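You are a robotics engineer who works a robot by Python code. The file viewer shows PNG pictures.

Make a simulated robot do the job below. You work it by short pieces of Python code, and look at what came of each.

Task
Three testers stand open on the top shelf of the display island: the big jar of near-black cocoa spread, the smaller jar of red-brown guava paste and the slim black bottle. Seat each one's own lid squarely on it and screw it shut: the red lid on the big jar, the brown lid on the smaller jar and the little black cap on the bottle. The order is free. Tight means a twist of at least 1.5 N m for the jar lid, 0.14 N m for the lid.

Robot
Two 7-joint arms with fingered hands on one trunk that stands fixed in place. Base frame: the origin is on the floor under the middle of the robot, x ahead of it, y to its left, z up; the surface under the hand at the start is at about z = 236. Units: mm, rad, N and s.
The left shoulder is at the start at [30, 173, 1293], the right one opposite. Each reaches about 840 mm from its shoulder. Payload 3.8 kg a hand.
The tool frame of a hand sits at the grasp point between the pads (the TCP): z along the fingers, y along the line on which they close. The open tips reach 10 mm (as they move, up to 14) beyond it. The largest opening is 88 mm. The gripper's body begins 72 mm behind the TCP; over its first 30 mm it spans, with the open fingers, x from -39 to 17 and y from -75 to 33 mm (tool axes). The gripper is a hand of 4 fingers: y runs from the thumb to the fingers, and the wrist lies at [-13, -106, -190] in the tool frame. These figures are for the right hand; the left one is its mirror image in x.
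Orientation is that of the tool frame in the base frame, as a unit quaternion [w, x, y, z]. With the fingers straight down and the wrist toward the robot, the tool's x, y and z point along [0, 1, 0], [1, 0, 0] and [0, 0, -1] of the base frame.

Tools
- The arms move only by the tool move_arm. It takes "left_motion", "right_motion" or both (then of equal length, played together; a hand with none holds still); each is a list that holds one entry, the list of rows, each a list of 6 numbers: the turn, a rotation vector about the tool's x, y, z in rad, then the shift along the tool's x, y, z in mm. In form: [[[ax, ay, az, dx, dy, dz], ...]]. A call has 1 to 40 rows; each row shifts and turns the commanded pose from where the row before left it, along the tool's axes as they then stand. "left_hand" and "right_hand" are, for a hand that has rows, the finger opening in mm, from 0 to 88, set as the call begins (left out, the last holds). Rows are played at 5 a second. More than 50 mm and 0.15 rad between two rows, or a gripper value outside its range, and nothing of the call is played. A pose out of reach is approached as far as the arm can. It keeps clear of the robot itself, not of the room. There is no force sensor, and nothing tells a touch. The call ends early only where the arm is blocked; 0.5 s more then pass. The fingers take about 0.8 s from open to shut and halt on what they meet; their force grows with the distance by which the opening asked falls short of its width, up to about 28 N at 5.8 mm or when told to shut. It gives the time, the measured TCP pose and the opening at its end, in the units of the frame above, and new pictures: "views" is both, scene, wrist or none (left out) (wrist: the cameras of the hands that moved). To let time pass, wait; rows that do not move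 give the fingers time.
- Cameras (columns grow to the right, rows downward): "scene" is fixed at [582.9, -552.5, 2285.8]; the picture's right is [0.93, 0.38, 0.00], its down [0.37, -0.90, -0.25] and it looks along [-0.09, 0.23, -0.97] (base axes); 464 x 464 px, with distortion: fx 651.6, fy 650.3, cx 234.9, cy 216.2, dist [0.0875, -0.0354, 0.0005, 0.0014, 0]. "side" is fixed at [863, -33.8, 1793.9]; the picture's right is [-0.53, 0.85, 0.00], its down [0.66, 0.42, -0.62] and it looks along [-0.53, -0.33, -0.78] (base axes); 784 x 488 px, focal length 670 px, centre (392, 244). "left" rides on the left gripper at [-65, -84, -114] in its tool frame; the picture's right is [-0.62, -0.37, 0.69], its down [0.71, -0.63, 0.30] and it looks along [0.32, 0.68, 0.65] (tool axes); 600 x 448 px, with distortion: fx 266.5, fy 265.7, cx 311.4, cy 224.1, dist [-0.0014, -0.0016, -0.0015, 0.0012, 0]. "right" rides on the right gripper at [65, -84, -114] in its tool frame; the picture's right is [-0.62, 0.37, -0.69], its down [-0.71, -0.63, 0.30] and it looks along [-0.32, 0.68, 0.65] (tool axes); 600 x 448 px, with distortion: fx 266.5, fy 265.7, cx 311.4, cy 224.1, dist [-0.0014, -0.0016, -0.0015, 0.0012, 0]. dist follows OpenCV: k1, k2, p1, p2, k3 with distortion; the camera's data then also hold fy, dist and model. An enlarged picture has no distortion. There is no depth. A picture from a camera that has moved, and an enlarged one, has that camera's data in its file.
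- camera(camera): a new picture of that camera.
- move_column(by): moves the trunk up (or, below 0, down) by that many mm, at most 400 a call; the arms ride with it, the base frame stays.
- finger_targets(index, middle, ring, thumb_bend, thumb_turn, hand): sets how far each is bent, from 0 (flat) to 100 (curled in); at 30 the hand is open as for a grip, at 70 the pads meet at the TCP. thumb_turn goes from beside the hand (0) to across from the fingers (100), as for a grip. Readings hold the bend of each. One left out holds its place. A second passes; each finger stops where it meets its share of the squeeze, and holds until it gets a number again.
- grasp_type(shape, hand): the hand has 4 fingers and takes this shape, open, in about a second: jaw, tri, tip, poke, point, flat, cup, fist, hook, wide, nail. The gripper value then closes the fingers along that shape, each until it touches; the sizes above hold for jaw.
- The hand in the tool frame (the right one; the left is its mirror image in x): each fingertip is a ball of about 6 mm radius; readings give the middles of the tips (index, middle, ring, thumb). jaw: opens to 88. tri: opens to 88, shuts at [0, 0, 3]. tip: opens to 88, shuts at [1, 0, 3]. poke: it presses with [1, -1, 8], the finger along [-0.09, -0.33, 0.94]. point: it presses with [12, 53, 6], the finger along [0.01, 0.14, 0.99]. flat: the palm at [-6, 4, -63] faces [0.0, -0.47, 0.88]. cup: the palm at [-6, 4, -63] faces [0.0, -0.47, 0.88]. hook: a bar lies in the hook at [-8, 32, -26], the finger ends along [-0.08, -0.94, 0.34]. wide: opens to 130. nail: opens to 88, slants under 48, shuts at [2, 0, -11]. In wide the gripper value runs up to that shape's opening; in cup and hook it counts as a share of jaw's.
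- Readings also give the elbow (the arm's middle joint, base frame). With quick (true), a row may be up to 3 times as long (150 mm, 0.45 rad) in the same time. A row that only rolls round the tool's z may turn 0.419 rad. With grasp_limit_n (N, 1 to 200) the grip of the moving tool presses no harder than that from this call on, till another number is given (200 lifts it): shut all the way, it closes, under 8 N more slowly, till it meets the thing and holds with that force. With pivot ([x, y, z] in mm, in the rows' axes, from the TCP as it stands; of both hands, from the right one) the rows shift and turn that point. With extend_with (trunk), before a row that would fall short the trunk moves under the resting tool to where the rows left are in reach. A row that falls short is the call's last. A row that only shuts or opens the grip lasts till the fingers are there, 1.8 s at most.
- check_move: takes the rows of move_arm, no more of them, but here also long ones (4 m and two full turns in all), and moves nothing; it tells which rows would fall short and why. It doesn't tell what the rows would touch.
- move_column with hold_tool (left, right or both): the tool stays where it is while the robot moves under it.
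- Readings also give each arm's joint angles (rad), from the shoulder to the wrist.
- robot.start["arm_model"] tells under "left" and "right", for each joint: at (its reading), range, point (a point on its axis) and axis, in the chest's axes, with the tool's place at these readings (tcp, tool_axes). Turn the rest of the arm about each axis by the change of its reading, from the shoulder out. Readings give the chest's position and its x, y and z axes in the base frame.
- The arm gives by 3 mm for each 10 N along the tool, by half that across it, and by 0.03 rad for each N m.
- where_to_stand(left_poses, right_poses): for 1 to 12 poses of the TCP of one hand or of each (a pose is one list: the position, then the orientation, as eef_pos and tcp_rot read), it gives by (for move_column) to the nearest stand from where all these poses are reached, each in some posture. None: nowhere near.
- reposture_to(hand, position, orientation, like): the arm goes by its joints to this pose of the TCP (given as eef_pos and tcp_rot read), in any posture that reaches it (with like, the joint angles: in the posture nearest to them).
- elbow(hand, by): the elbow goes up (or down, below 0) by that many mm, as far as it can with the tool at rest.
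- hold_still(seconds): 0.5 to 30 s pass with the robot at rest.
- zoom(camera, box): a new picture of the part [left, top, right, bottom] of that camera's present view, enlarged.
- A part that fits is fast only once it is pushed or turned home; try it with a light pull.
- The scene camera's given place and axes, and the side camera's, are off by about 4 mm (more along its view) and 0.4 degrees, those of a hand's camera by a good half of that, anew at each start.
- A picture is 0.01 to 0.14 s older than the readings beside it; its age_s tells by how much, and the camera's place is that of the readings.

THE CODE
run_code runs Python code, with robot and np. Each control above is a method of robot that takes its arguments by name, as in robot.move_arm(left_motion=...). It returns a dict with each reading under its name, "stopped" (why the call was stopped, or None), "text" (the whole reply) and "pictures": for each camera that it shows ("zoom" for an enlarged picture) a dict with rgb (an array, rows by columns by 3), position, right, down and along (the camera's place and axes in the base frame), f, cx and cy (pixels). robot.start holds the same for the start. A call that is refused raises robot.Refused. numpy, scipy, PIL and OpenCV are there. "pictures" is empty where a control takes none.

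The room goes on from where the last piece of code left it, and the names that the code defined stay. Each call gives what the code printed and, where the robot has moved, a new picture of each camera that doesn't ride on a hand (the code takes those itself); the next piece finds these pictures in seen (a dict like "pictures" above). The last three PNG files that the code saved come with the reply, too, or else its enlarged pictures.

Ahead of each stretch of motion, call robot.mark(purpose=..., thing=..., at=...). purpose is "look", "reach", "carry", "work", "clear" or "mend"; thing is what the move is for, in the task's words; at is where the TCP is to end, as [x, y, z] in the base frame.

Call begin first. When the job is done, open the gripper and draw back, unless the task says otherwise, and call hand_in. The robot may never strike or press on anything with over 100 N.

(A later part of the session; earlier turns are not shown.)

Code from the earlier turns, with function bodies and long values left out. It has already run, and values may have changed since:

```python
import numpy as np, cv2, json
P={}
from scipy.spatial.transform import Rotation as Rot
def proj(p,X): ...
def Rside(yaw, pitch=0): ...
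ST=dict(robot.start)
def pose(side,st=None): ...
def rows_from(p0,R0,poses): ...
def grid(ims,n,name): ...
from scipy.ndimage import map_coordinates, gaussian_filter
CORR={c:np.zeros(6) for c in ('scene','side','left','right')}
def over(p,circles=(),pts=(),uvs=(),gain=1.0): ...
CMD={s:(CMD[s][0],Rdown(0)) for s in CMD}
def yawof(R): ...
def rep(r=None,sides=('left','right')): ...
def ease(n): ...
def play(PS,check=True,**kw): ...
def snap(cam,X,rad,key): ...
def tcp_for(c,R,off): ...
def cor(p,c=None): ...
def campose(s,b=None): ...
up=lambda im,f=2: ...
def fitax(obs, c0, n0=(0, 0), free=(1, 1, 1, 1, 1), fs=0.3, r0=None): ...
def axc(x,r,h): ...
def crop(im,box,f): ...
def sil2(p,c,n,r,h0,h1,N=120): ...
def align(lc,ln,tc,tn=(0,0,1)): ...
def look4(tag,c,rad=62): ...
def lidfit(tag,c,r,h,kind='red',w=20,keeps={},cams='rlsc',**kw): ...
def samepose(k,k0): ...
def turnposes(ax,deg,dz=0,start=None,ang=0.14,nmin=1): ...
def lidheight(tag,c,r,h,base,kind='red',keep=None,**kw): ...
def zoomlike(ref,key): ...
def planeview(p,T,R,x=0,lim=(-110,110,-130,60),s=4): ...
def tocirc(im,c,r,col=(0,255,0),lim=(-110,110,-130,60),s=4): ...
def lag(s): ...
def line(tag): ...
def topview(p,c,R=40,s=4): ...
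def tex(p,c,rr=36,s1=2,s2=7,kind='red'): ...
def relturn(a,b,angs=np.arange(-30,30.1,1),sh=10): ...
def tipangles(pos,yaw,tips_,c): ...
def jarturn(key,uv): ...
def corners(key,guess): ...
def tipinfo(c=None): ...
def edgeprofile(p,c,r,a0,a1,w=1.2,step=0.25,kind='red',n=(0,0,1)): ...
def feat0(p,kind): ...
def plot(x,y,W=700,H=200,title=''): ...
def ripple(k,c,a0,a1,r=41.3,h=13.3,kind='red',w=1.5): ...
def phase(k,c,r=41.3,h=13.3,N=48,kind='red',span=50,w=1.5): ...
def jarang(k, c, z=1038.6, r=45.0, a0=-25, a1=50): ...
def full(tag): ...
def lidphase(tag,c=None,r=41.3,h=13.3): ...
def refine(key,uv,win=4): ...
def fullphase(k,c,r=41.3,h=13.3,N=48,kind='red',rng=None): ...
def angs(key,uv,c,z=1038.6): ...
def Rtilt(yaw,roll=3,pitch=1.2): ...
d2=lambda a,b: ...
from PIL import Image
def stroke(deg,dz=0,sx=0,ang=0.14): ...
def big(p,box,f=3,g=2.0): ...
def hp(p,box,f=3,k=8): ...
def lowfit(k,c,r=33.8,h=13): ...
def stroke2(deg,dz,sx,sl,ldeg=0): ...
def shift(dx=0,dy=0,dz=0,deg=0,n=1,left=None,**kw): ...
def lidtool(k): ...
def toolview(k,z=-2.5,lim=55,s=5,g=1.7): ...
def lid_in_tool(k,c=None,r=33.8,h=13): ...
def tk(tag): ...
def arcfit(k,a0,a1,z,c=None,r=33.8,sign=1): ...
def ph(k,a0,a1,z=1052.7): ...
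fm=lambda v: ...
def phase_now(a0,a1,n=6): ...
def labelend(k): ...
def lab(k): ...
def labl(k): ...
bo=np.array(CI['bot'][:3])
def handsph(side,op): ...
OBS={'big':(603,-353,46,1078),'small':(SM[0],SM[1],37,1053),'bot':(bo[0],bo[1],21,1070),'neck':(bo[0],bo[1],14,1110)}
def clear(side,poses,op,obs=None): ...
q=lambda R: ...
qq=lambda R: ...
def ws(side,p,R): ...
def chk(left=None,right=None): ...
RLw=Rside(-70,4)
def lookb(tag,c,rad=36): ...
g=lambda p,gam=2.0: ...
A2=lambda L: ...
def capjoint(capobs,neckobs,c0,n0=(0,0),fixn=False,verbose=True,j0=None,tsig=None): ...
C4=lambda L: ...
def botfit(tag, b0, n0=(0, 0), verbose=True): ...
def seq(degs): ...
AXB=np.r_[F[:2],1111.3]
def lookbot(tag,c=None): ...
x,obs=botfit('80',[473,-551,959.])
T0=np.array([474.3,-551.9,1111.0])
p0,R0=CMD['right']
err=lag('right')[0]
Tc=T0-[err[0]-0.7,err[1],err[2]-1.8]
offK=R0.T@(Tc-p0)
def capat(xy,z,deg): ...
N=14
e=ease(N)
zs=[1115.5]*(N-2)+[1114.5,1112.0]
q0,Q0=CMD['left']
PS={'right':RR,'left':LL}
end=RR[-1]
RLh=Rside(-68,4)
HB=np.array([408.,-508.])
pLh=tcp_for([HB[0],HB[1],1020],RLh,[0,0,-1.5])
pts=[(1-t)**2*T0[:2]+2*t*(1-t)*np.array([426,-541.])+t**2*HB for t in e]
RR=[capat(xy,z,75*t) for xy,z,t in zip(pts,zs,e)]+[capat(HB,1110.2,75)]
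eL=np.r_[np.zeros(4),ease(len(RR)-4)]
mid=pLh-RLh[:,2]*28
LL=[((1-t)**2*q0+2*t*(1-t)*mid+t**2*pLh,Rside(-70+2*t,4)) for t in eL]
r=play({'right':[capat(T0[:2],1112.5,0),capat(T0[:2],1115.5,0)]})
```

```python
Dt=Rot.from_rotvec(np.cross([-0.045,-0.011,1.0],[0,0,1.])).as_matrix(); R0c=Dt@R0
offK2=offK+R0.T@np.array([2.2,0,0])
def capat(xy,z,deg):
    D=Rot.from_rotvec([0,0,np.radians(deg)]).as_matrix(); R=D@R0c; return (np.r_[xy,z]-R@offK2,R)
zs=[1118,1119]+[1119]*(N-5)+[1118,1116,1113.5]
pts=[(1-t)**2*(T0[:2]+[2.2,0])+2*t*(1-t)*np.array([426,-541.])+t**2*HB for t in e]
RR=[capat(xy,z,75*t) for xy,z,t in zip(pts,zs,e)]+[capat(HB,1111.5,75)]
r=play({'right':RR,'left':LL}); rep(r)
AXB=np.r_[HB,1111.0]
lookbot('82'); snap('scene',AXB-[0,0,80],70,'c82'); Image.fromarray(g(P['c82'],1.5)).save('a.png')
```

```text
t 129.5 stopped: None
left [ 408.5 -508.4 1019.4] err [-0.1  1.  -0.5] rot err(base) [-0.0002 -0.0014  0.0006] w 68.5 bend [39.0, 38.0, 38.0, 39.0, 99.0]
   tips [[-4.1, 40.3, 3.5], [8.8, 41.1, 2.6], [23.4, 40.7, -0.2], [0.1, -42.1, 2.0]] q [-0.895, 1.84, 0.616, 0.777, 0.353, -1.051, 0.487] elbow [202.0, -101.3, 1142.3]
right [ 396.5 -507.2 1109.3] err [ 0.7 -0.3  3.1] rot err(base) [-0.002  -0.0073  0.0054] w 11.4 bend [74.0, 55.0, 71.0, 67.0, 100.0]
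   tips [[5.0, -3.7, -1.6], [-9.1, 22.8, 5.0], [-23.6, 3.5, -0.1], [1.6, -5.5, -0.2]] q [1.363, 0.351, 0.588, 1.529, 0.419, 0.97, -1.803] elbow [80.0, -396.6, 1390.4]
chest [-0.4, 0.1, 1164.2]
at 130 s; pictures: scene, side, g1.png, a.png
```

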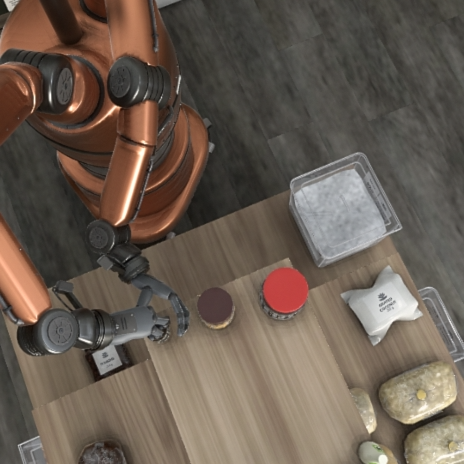

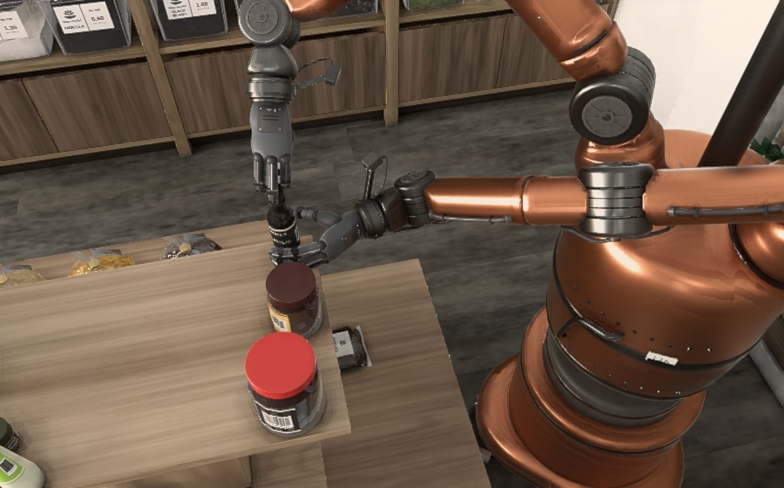

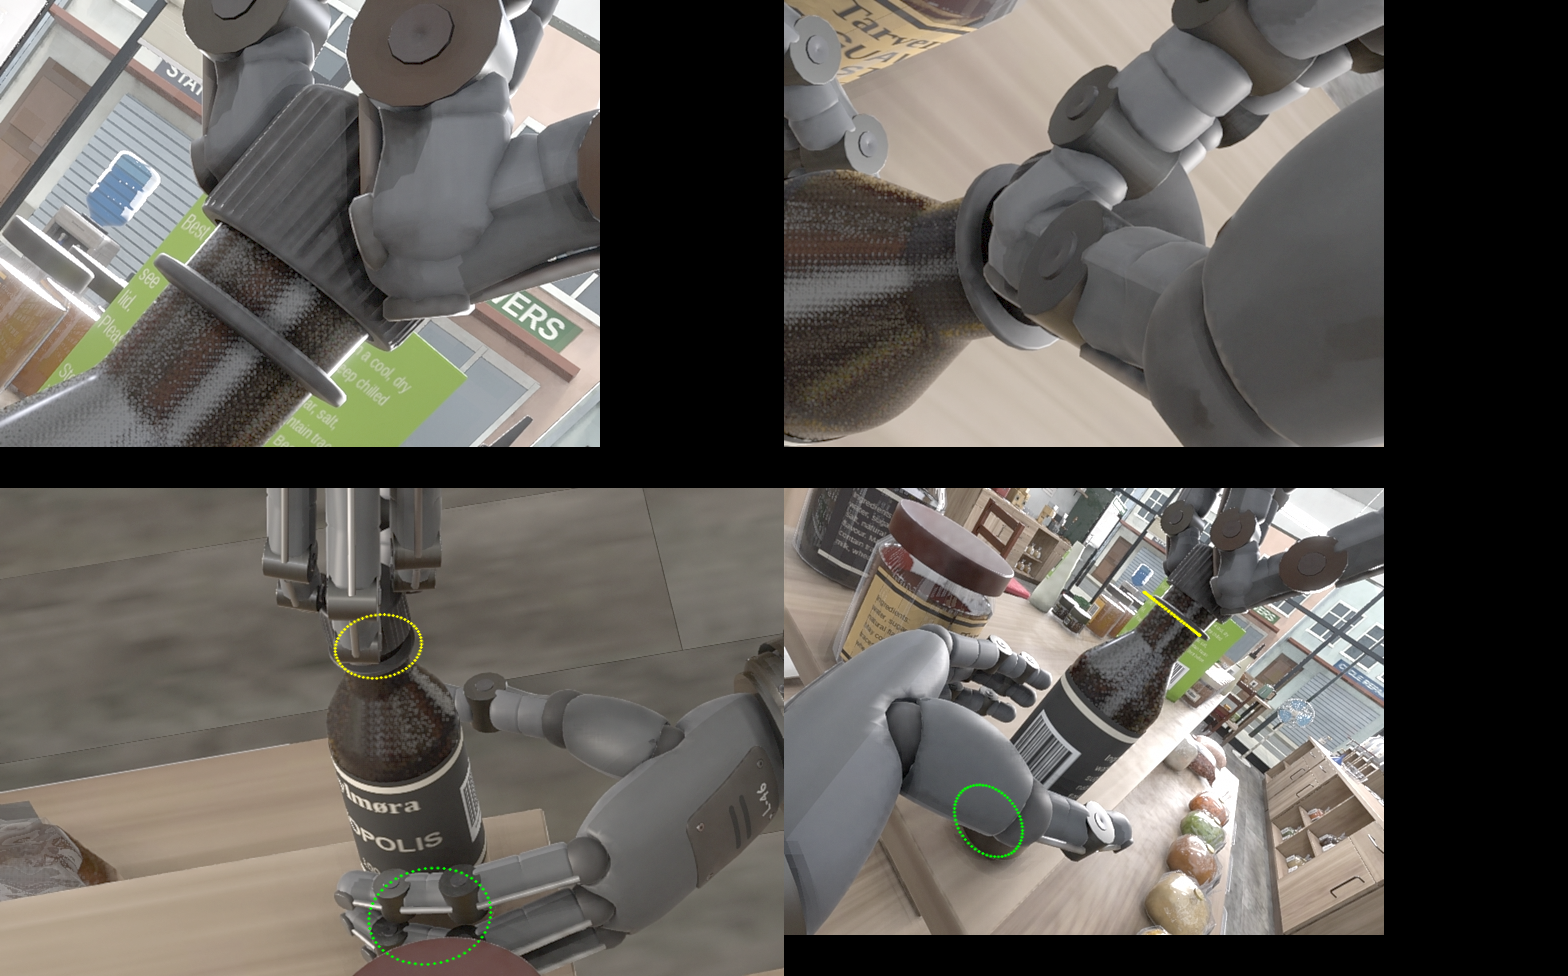

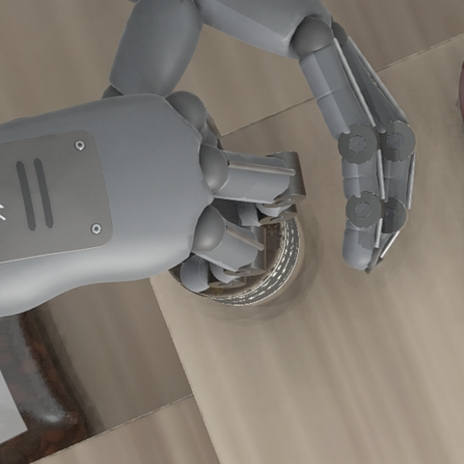

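```python
def bandpts(k,c,z,r=20.3,span=65,w=7,n=(0,0)):
    p=P[k];q=cor(p);cam=np.array(q['position']);a=np.arctan2(cam[1]-c[1],cam[0]-c[0]);im=gaussian_filter(p['rgb'].astype(float).mean(2),0.7);H,W=im.shape;zs=np.linspace(-w,w,8*w+1);out=[];Z=[]
    for t in a+np.radians(np.linspace(-span,span,27)):
        X=np.stack([np.full_like(zs,c[0]+r*np.cos(t)),np.full_like(zs,c[1]+r*np.sin(t)),z+zs],1);u=proj(q,X)-0.5
        if u.min()<1 or u[:,0].max()>W-2 or u[:,1].max()>H-2: continue
        v=map_coordinates(im,[u[:,1],u[:,0]],order=1);lo=np.percentile(v,30);j=v.argmax()
        if v[j]-lo<50: continue
        m=(v>lo+0.6*(v[j]-lo))&(abs(zs-zs[j])<3.5)
        if m[0] or m[-1]: continue
        out.append(u[m].mean(0)+0.5);Z.append(z+zs[m].mean())
    return np.array(out),np.array(Z)
for k in ('s70','l70'):
    for z in (1043,990):
        u,Z=bandpts(k,bo,z,w=9); print(k,z,len(Z),np.median(Z).round(1),np.std(Z).round(1))
```

```text
s70 1043 27 1045.0 0.1
s70 990 27 992.2 0.3
l70 1043 27 1044.2 0.1
l70 990 27 992.0 0.1
at 130 s; pictures: none, as the robot has not moved
```

```python
def bandfit(tag,c,z,zt=1044.5):
    snap('side',np.r_[c[:2],z],34,'sB'+tag);snap('left',np.r_[c[:2],z],34,'lB'+tag);cc_=np.r_[c[:2],z].astype(float)
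    for w in (9,5):
        obs=[(k,bandpts(k,cc_,cc_[2],w=w,span=55)[0],20.3,0,0) for k in ('sB'+tag,'lB'+tag)]; obs=[o for o in obs if len(o[1])>3]
        x,d=fitax(obs,cc_,free=(1,1,1,0,0),fs=0.15); cc_=x[:3]
    print('band',x[:3],d,[len(o[1]) for o in obs]); return x[:3],obs
ub,obs=bandfit('82',HB,1044.5)
kl=np.array([(155,262),(163,254),(346,396),(338,406)],float); kr=np.array([(225,163),(190,185),(173,240),(185,300),(215,340),(255,349)],float)
snap('side',np.r_[HB,1092],24,'s82c')
x,d=fitax([('l82',kl,12.75,-0.55,0.55),('r82',kr,12.75,-0.55,0.55)],np.r_[HB,1090.8],free=(1,1,1,0,0)); print('collar',x[:3],d)
grid([over(P[o[0]],[(ub,20.3)],uvs=o[1],gain=1.5) for o in obs]+[over(P['s82c'],[(x[:3],12.75)],gain=2)],2,'g1.png')
T,R=pose('left');print('bottle in left tool',R.T@(np.r_[ub[:2],T[2]]-T))
```

```text
band [ 407.51 -509.36 1046.73] [('sB82', 0.04, 0.04), ('lB82', 0.4, -0.17)] [27, 27]
collar [ 406.69 -509.64 1092.32] [('l82', 0.87, 0.87), ('r82', 0.14, -0.08)]
bottle in left tool [-0.03732569 -1.27783055  0.51716136]
at 130 s; pictures: g1.png
```

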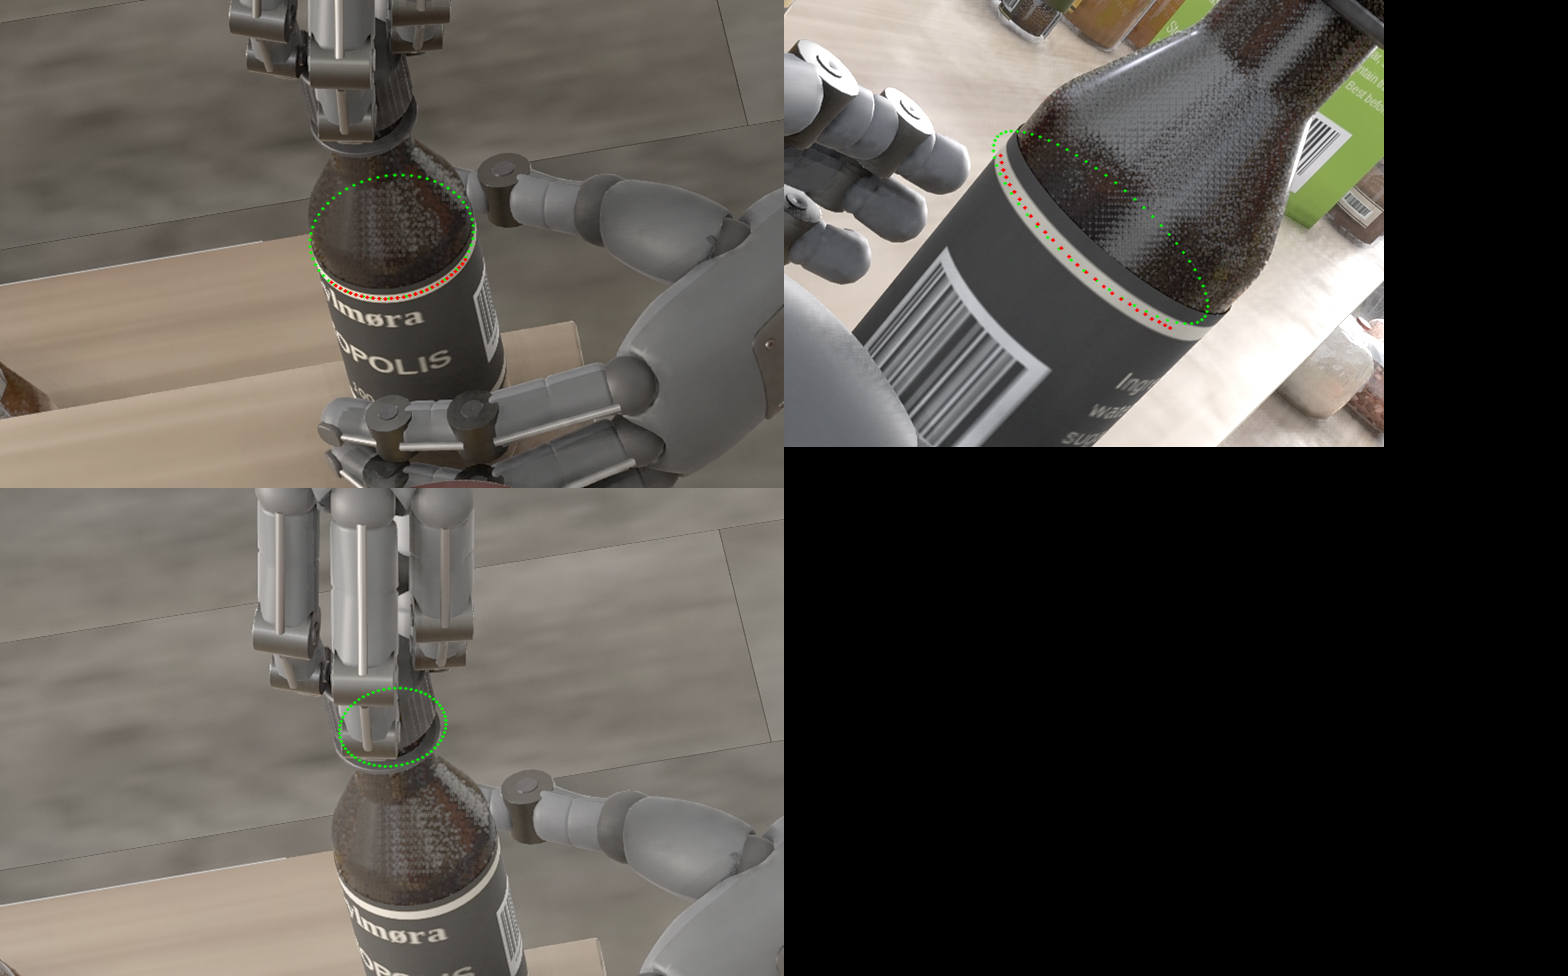

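```python
T,R=pose('left');tips=T+np.array(ST['left_fingertips'])@R.T
c_=np.array([407.5,-509.5])
cs=[(np.r_[c_,z],20.3) for z in (959,993,1045.5)]
snap('left',np.r_[c_,1030],62,'l82m')
grid([up(over(P['c82'],cs,pts=tips,gain=1.5),2)[150:750,100:900],over(P['l82m'],cs+[(np.r_[c_,1091.5],12.75)],pts=tips,gain=1.5)],2,'g1.png')
print(CORR['left'],P['l82m']['position'],campose('left',P['l82m'])[0],T)
for k in ('lB82','sB82'):
    u=bandpts(k,np.r_[c_,0],1045.5,w=7,span=72)[0]
    print(k,fitax([(k,u,20.3,0,0)],np.r_[c_,1045.5],free=(1,1,1,0,0),fs=0.1))
```

```text
[-4.85692426e-01 -3.97677364e-01  4.60576097e+00  1.28396644e-03
 -1.50086731e-03  6.51624701e-04] [ 288.7 -439.  1093.7] [ 407.11297691 -509.09538502 1020.61098648] [ 408.5 -508.4 1019.4]
lB82 (array([ 402.47, -508.31, 1048.75,    0.  ,    0.  ,    0.  ]), [('lB82', 0.05, 0.0)])
sB82 (array([ 407.2 , -509.35, 1046.35,    0.  ,    0.  ,    0.  ]), [('sB82', 0.06, -0.01)])
at 130 s; pictures: g1.png
```

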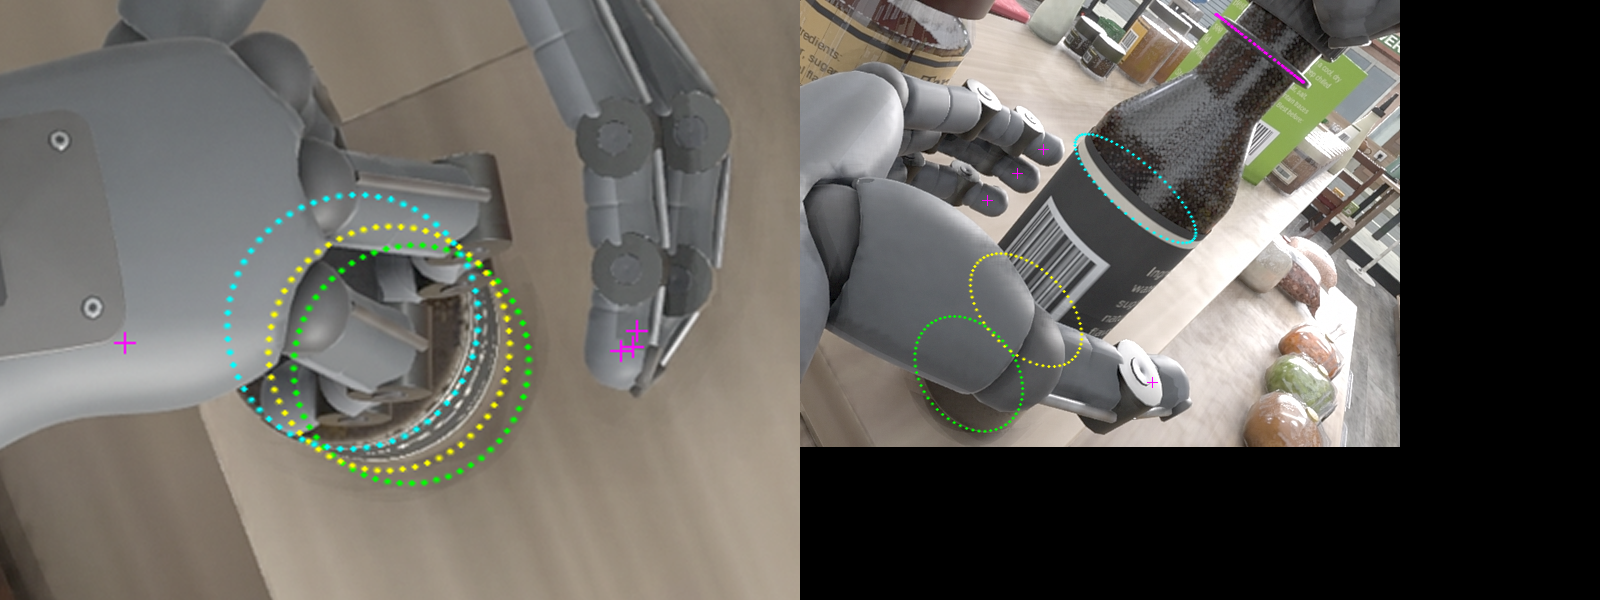

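```python
q0,Q0=CMD['left'];p0,R0=CMD['right']
qn=q0+Q0[:,1]*(-2.0)+Q0[:,2]*[1,1,0]*0.5
robot.mark(purpose='reach',thing='bottle: hold its body with the left hand',at=[float(v) for v in qn])
r=play({'left':[(qn,Q0)]*6,'right':[(p0+[0,0,-1.5],R0)]*6},left_hand=0); rep(r)
ub,obs=bandfit('83',HB,1044.5)
lookbot('83'); snap('scene',AXB-[0,0,80],70,'c83'); Image.fromarray(up(over(P['c83'],[(np.r_[c_,z],20.3) for z in (959,992,1044.5)],gain=1.5),2)).save('a.png')
```

```text
t 131.3 stopped: None
left [ 407.2 -508.7 1019.6] err [ 0.3  1.9 -0.3] rot err(base) [ 0.0017 -0.001  -0.0014] w 33.8 bend [56.0, 55.0, 56.0, 54.0, 100.0]
   tips [[-4.4, 21.4, 2.7], [8.8, 22.2, 3.5], [22.3, 21.7, -0.1], [-0.1, -23.8, 3.1]] q [-0.899, 1.841, 0.616, 0.775, 0.353, -1.052, 0.485] elbow [202.0, -101.3, 1142.3]
right [ 396.5 -507.5 1109. ] err [ 0.7 -0.6  4.3] rot err(base) [-0.003  -0.0047  0.0072] w 10.8 bend [74.0, 55.0, 70.0, 67.0, 100.0]
   tips [[4.3, -3.1, -1.0], [-9.9, 21.9, 4.5], [-23.9, 5.6, 0.4], [0.1, -4.6, -0.1]] q [1.363, 0.351, 0.588, 1.529, 0.419, 0.969, -1.803] elbow [80.0, -396.6, 1390.4]
chest [-0.5, 0.1, 1164.1]
band [ 406.99 -510.32 1045.58] [('sB83', 0.03, 0.03), ('lB83', 0.14, -0.05)] [27, 27]
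at 131 s; pictures: scene, side, g1.png, a.png
```

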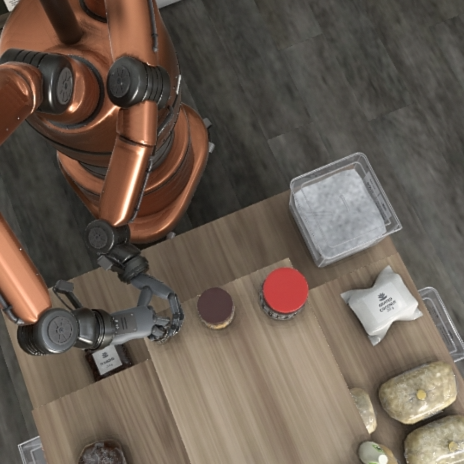

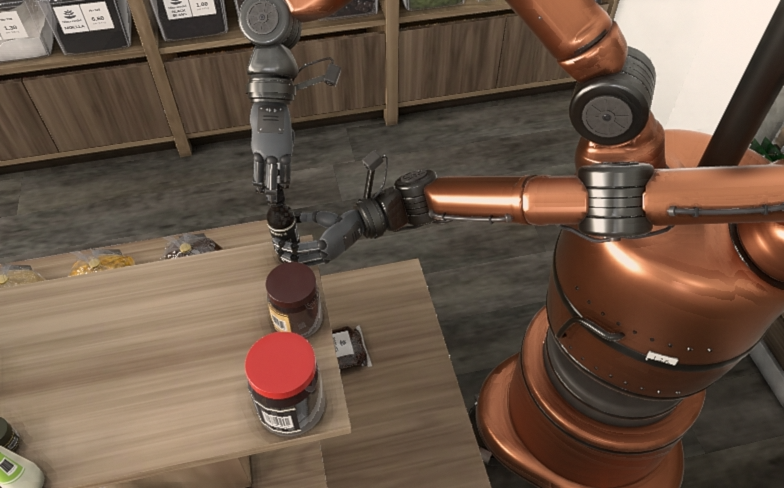

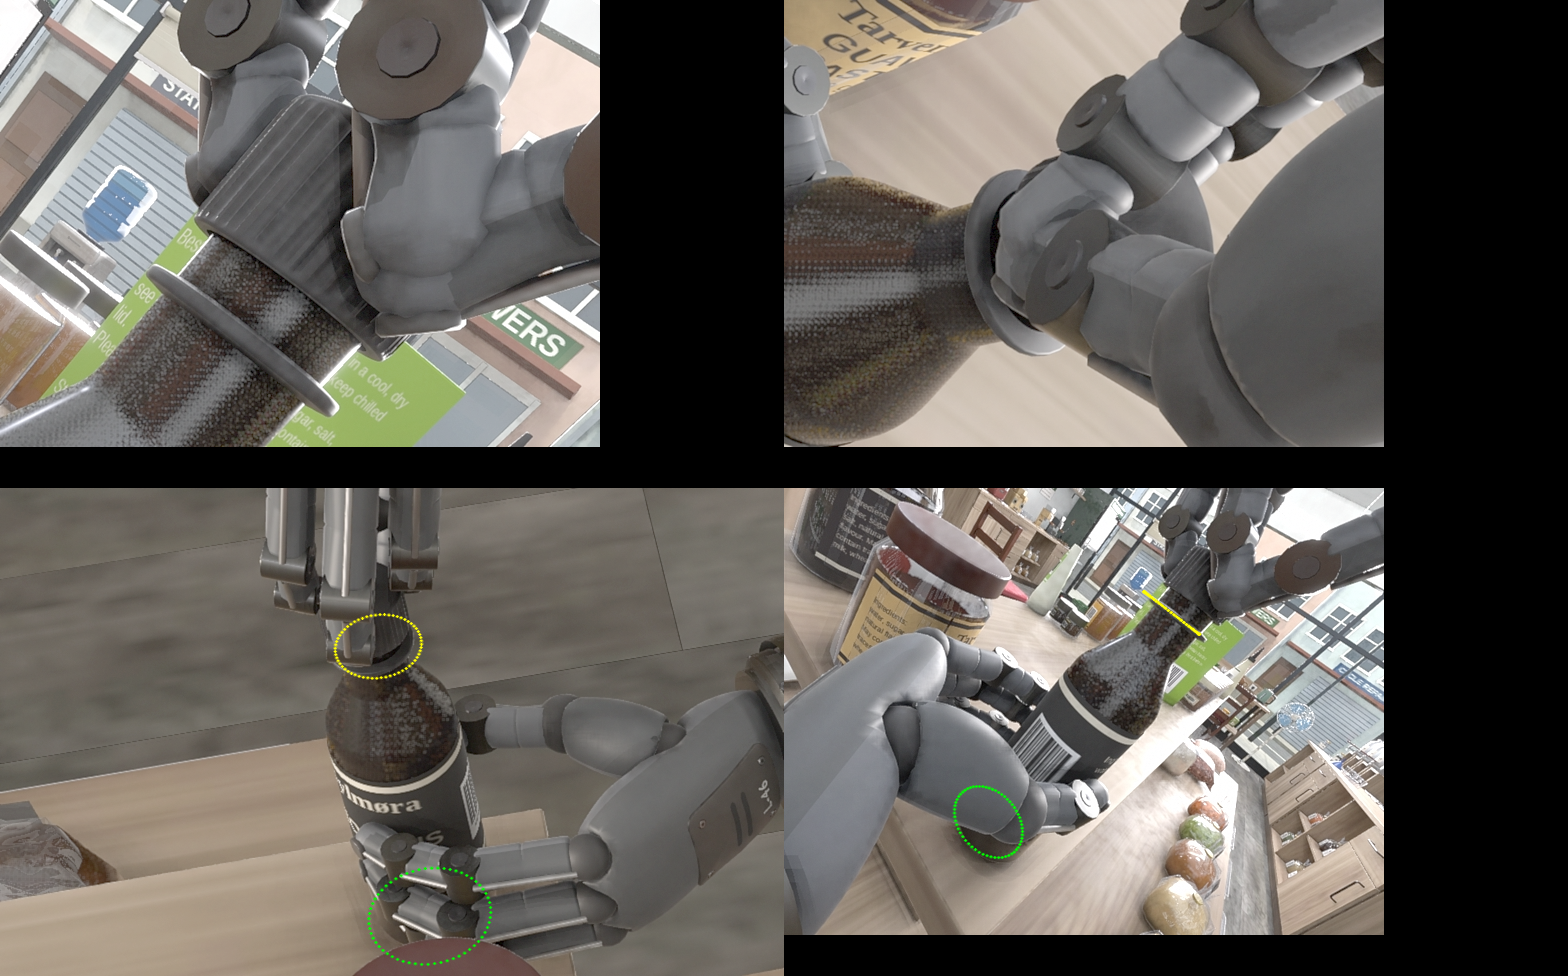

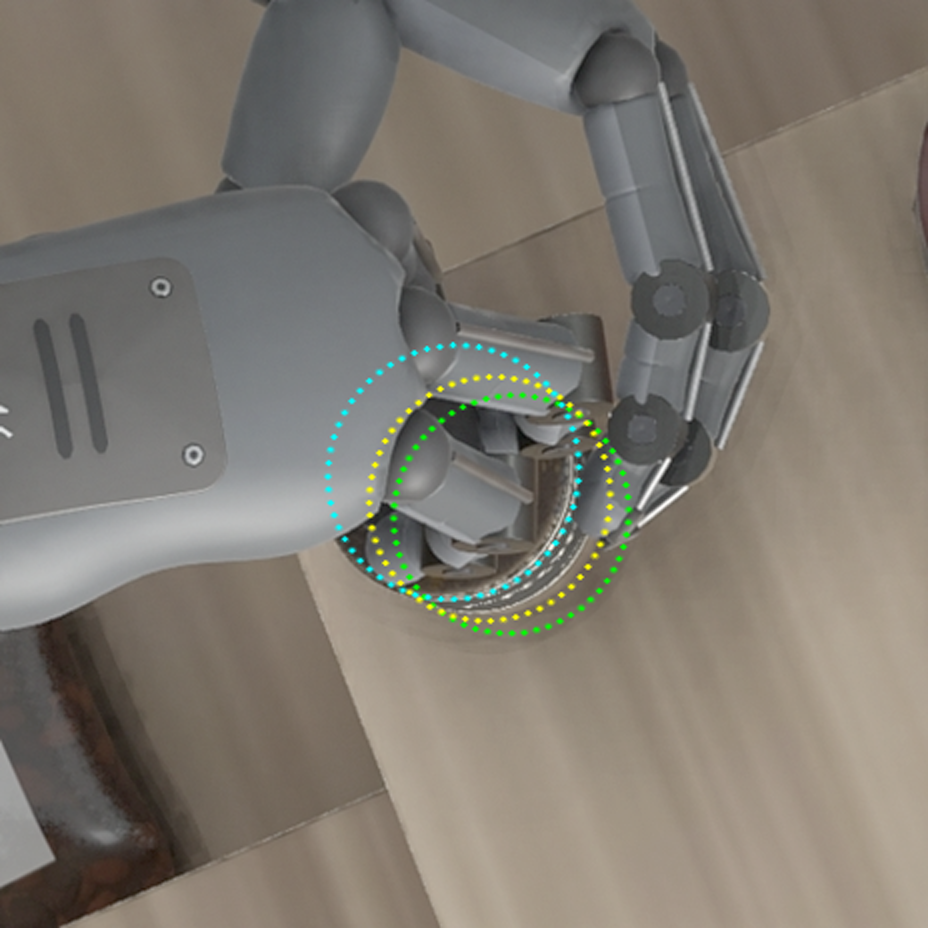

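```python
snap('side',np.r_[409,-510,1085],26,'s83c');snap('left',np.r_[405,-509,975],45,'l83f')
Image.fromarray(up(g(P['s83c'],2.0),2)).save('a.png');Image.fromarray(up(g(P['l83f'],1.8),2)).save('b.png');Image.fromarray(crop(g(P['c83'],1.6),(150,190,330,330),6)).save('c.png')
```

```text
at 131 s; pictures: a.png, b.png, c.png
```

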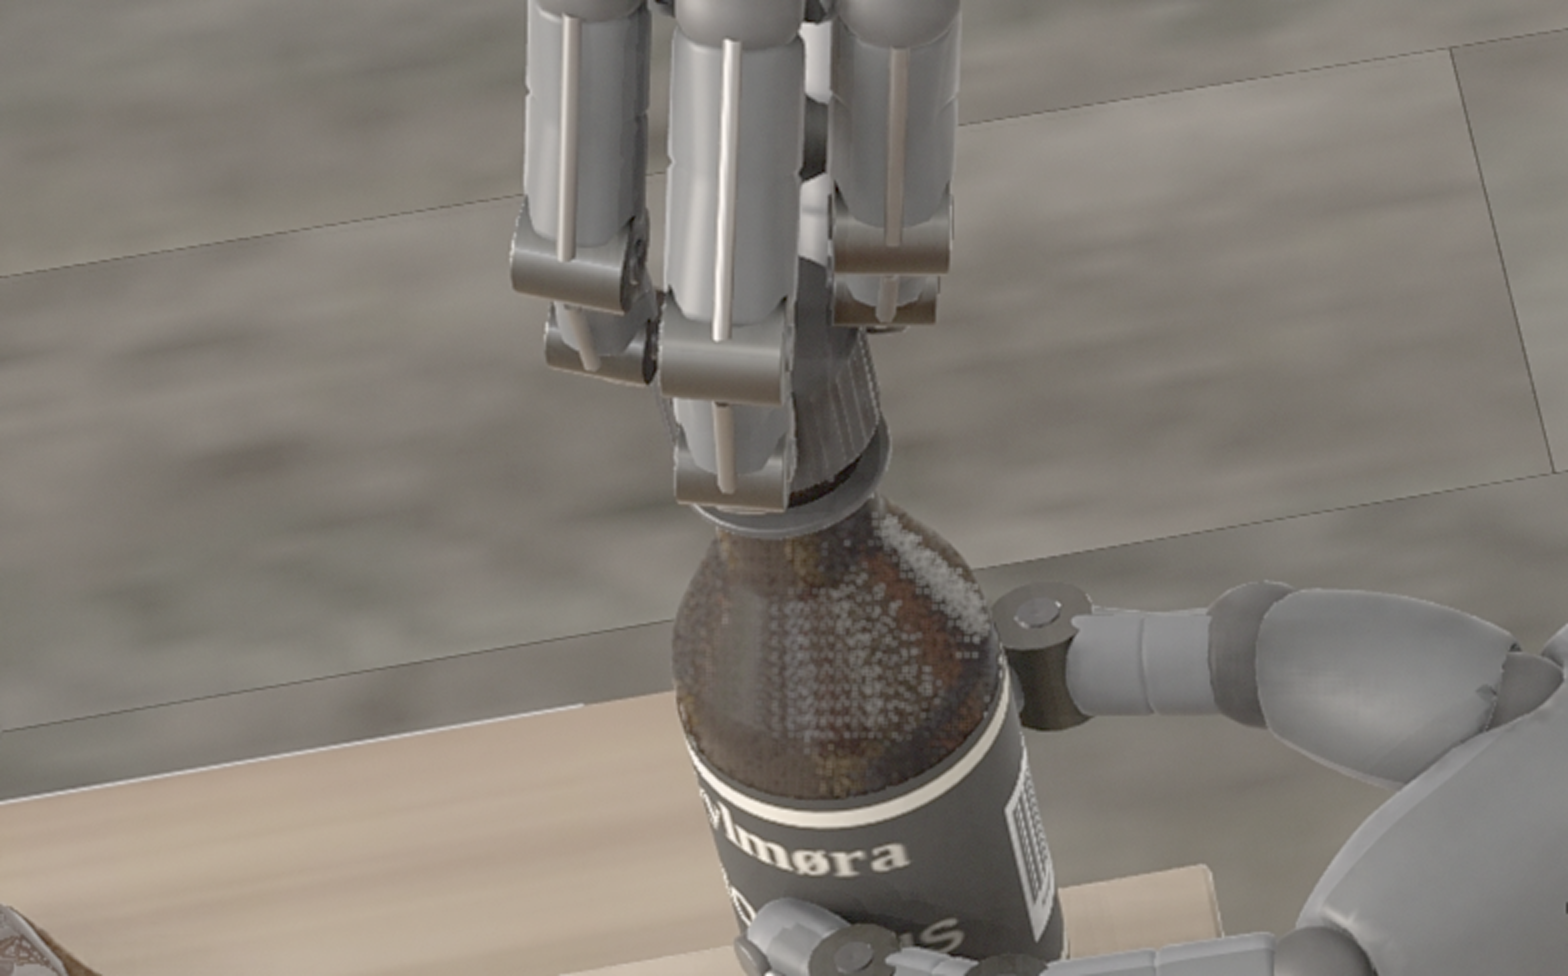

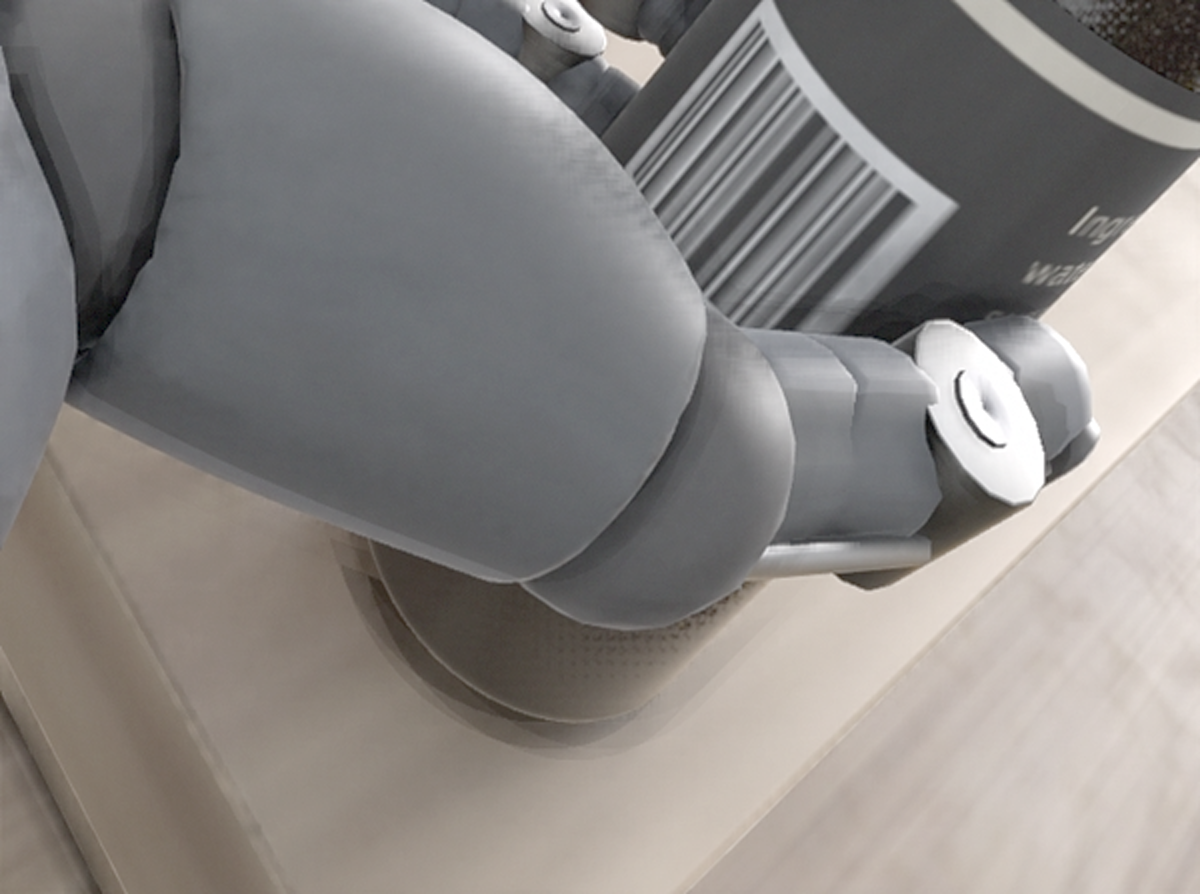

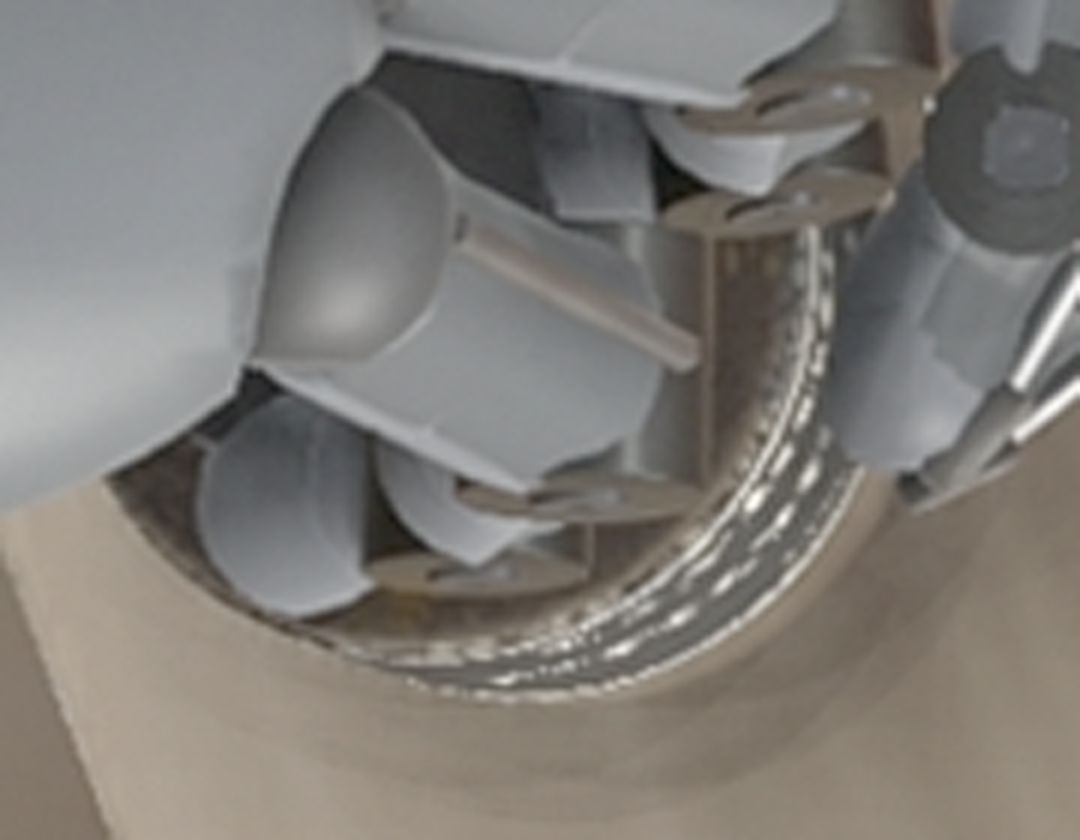

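```python
C6=lambda L:np.array(L,float)/6+[150,190]
cu=C6([(815,240),(812,320),(790,410),(745,490),(690,555),(620,608),(540,645),(450,660)])
cl=C6([(858,470),(820,540),(770,598),(700,652),(620,686),(520,697),(430,688)])
ks=A2([(695,507),(715,528),(760,540),(810,534),(855,512),(882,478),(890,445)])
su=bandpts('s83c',np.r_[407,-510,0],1045.3,w=5,span=70)[0]
lu=bandpts('lB83',np.r_[407,-510,0],1045.3,w=5,span=60)[0]
kl=np.array([(147,273),(155,265),(339,407),(331,417)],float)
# axis through the upper band centre
obs=[('c83',cu,20.3,0,0),('c83',cl,20.3,-52.4,-52.4),('s83c',su,20.3,0,0),('s83c',ks,12.7,45.7,46.8)]
x,d=fitax(obs,[407,-510,1045.2],free=(1,1,0,1,1),fs=0.2); print(x,d)
x2_,d=fitax(obs+[('lB83',lu,20.3,0,0),('l83',kl,13.2,45.7,46.8)],[407,-510,1045.2],free=(1,1,1,1,1),fs=0.2); print(x2_,d)
```

```text
[ 406.42 -510.22 1045.2     3.48   -1.33    0.  ] [('c83', 0.08, -0.02), ('c83', 0.16, 0.1), ('s83c', 0.07, -0.07), ('s83c', 0.58, 0.58)]
[ 406.39 -510.27 1045.11    3.17   -1.89    0.  ] [('c83', 0.11, -0.03), ('c83', 0.08, 0.07), ('s83c', 0.05, -0.03), ('s83c', 0.86, 0.86), ('lB83', 0.09, -0.06), ('l83', 0.71, 0.52)]
at 131 s; pictures: none, as the robot has not moved
```

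```python
F=np.array([403.5,-508.9,959.]); n_=np.array([0.036,-0.016,1]);n_/=np.linalg.norm(n_)
Ds=Rot.from_rotvec(np.cross(n_,[0,0,1])); AXB=np.r_[F[:2],1111.0]
def about(pose_,w): D=Rot.from_rotvec(Ds.as_rotvec()*w).as_matrix(); return (F+D@(pose_[0]-F)+[0,0,-0.6*w],D@pose_[1])
R1=about(CMD['right'],1); tp=turnposes(AXB,-80,-0.3,start=R1)
rowsR=[about(CMD['right'],0.5),R1]+tp; rowsL=[about(CMD['left'],0.5)]+[about(CMD['left'],1)]*(len(rowsR)-1)
robot.mark(purpose='work',thing='little black cap: screw it shut',at=[float(v) for v in tp[-1][0]])
B0=[0.001,0.0]
r=play({'right':rowsR,'left':rowsL}); rep(r); line('')
lookbot('84')
```

```text
t 136.5 stopped: None
left [ 406.  -507.5 1020.5] err [1.3 2.1 1.1] rot err(base) [-0.0005 -0.0022 -0.0016] w 26.0 bend [56.0, 56.0, 57.0, 55.0, 100.0]
   tips [[-5.0, 20.9, 3.0], [10.4, 21.0, 3.2], [22.7, 20.9, 0.4], [-1.7, -24.6, 1.2]] q [-0.906, 1.855, 0.597, 0.764, 0.314, -1.075, 0.522] elbow [200.5, -104.7, 1137.7]
right [ 405.8 -496.8 1106.7] err [ 0.2 -1.4  3.4] rot err(base) [-0.0007  0.0032  0.0001] w 10.7 bend [75.0, 56.0, 71.0, 66.0, 100.0]
   tips [[6.3, -4.1, -1.8], [-8.1, 21.4, 3.5], [-22.8, 3.1, -0.5], [2.1, -6.0, -0.2]] q [-0.696, 0.482, -1.532, 2.046, 0.96, 0.056, -0.857] elbow [169.4, -205.2, 1456.1]
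chest [-0.5, 0.2, 1163.5]
 R [ 0.2 -1.4  3.4] [-0.001  0.003  0.   ] L [1.3 2.1 1.1] [-0.001 -0.002 -0.002] | Nm R -0.03 L 0.05 [75.0, 56.0, 71.0, 66.0, 100.0] [56.0, 56.0, 57.0, 55.0, 100.0]
at 137 s; pictures: scene, side, g1.png
```

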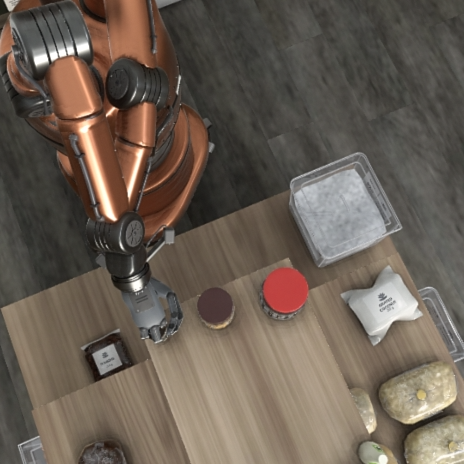

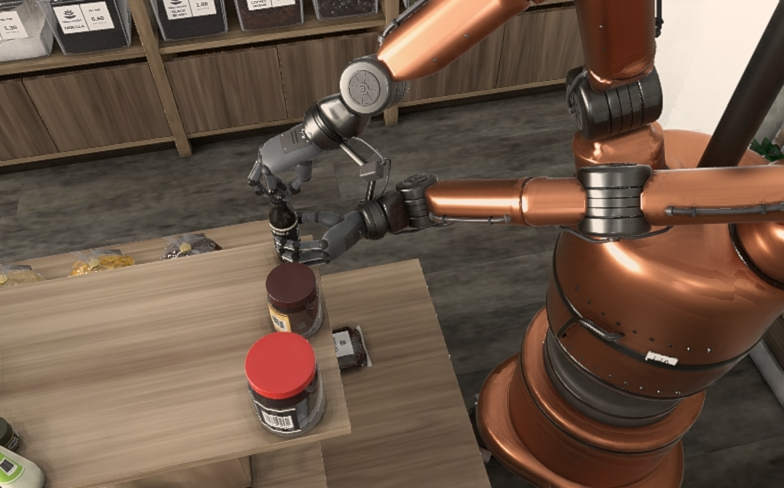

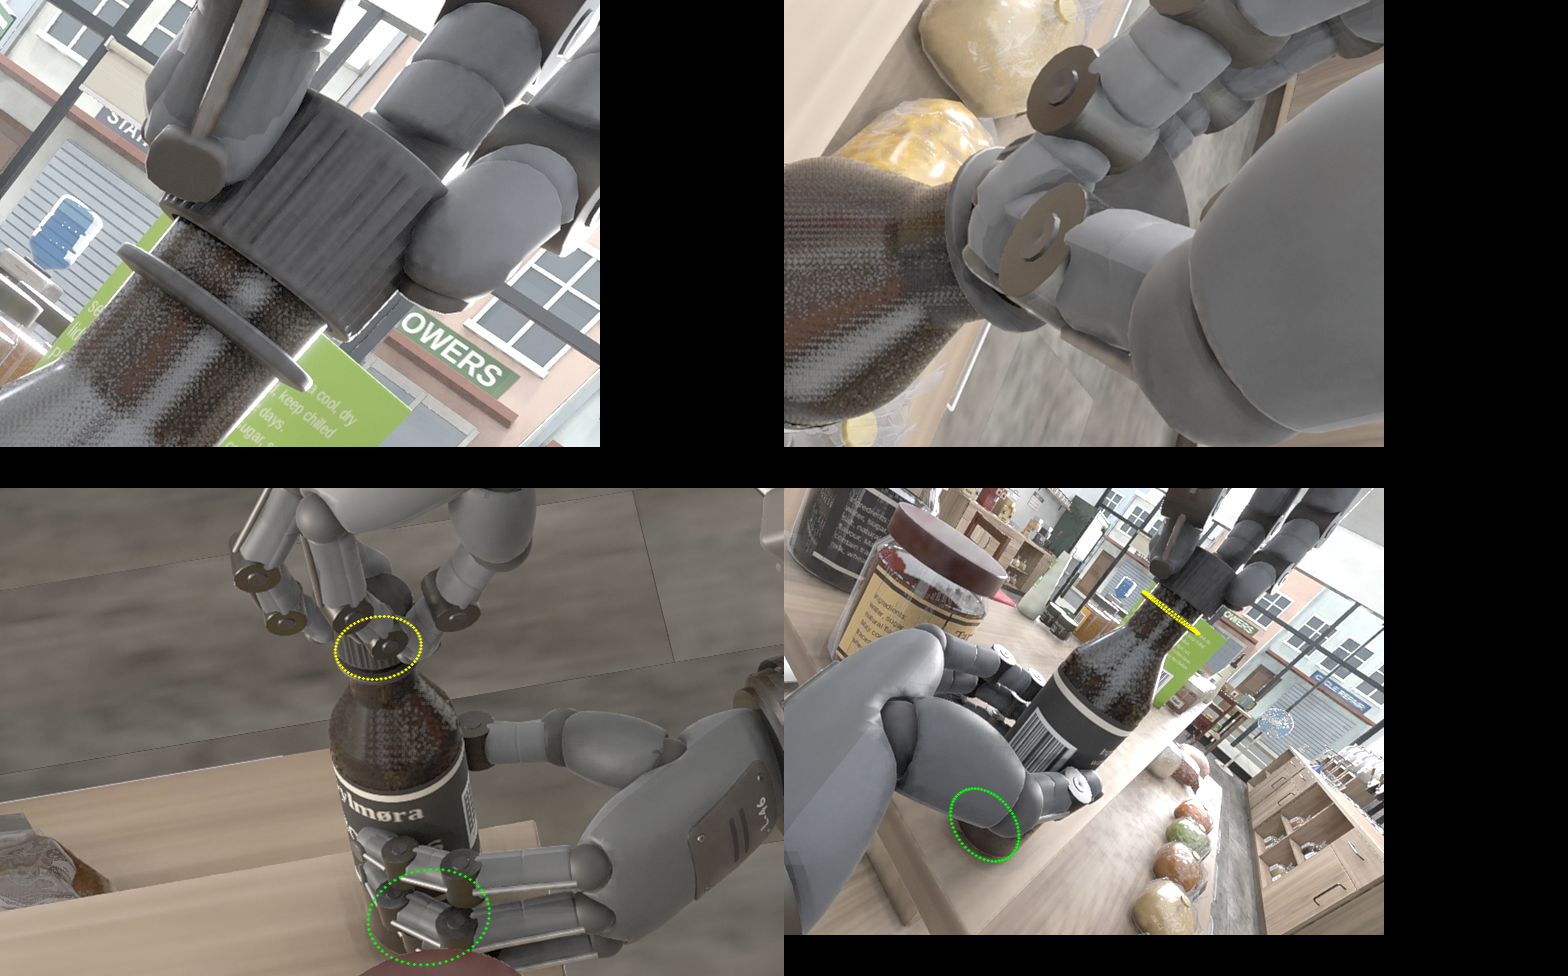

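```python
AXB=np.array([404.8,-508.3,1110.5])
for d in (-100,-90,-80,-70,-60):
    tp=turnposes(AXB,d,-0.5); t=robot.check_move(right_motion=[rows_from(*CMD['right'],tp)])['text']; print(d,t[:120])
    if 'every row' in t: break
print([min(v.values()) for v in clear('right',tp,20,{k:OBS[k] for k in ('big','small')})])
r=play({'right':tp}); rep(r); line('')
lookbot('85')
```

```text
-100 every row is in reach
right fingertips at the last pose, as now bent (base frame): [[425.0, -515.0, 1105.0], [395.0, -51
[76, 76, 75, 72, 70, 68, 66, 65, 64, 64, 64, 65, 66, 67, 67]
t 140.6 stopped: None
left [ 406.6 -509.3 1019.2] err [ 1.9  0.3 -0.2] rot err(base) [-0.0009 -0.0002 -0.0035] w 26.0 bend [56.0, 56.0, 57.0, 55.0, 100.0]
   tips [[-5.0, 20.9, 3.0], [8.9, 20.6, 4.3], [22.7, 20.9, 0.4], [-0.2, -23.2, 2.2]] q [-0.908, 1.859, 0.599, 0.759, 0.316, -1.072, 0.522] elbow [199.1, -102.7, 1134.2]
right [ 416.6 -512.1 1106.6] err [-0.7 -0.8  3.8] rot err(base) [0.0005 0.0091 0.0017] w 10.5 bend [74.0, 56.0, 71.0, 67.0, 100.0]
   tips [[6.3, -4.1, -1.8], [-8.1, 20.8, 3.8], [-22.8, 3.1, -0.5], [1.6, -5.0, -0.3]] q [-0.098, 1.253, -1.726, 0.988, 0.379, 1.653, 1.456] elbow [337.4, -216.7, 1263.4]
chest [-0.3, 0.0, 1164.3]
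 R [-0.7 -0.8  3.8] [0.    0.009 0.002] L [ 1.9  0.3 -0.2] [-0.001 -0.    -0.003] | Nm R 0.02 L 0.12 [74.0, 56.0, 71.0, 67.0, 100.0] [56.0, 56.0, 57.0, 55.0, 100.0]
at 141 s; pictures: scene, side, g1.png
```

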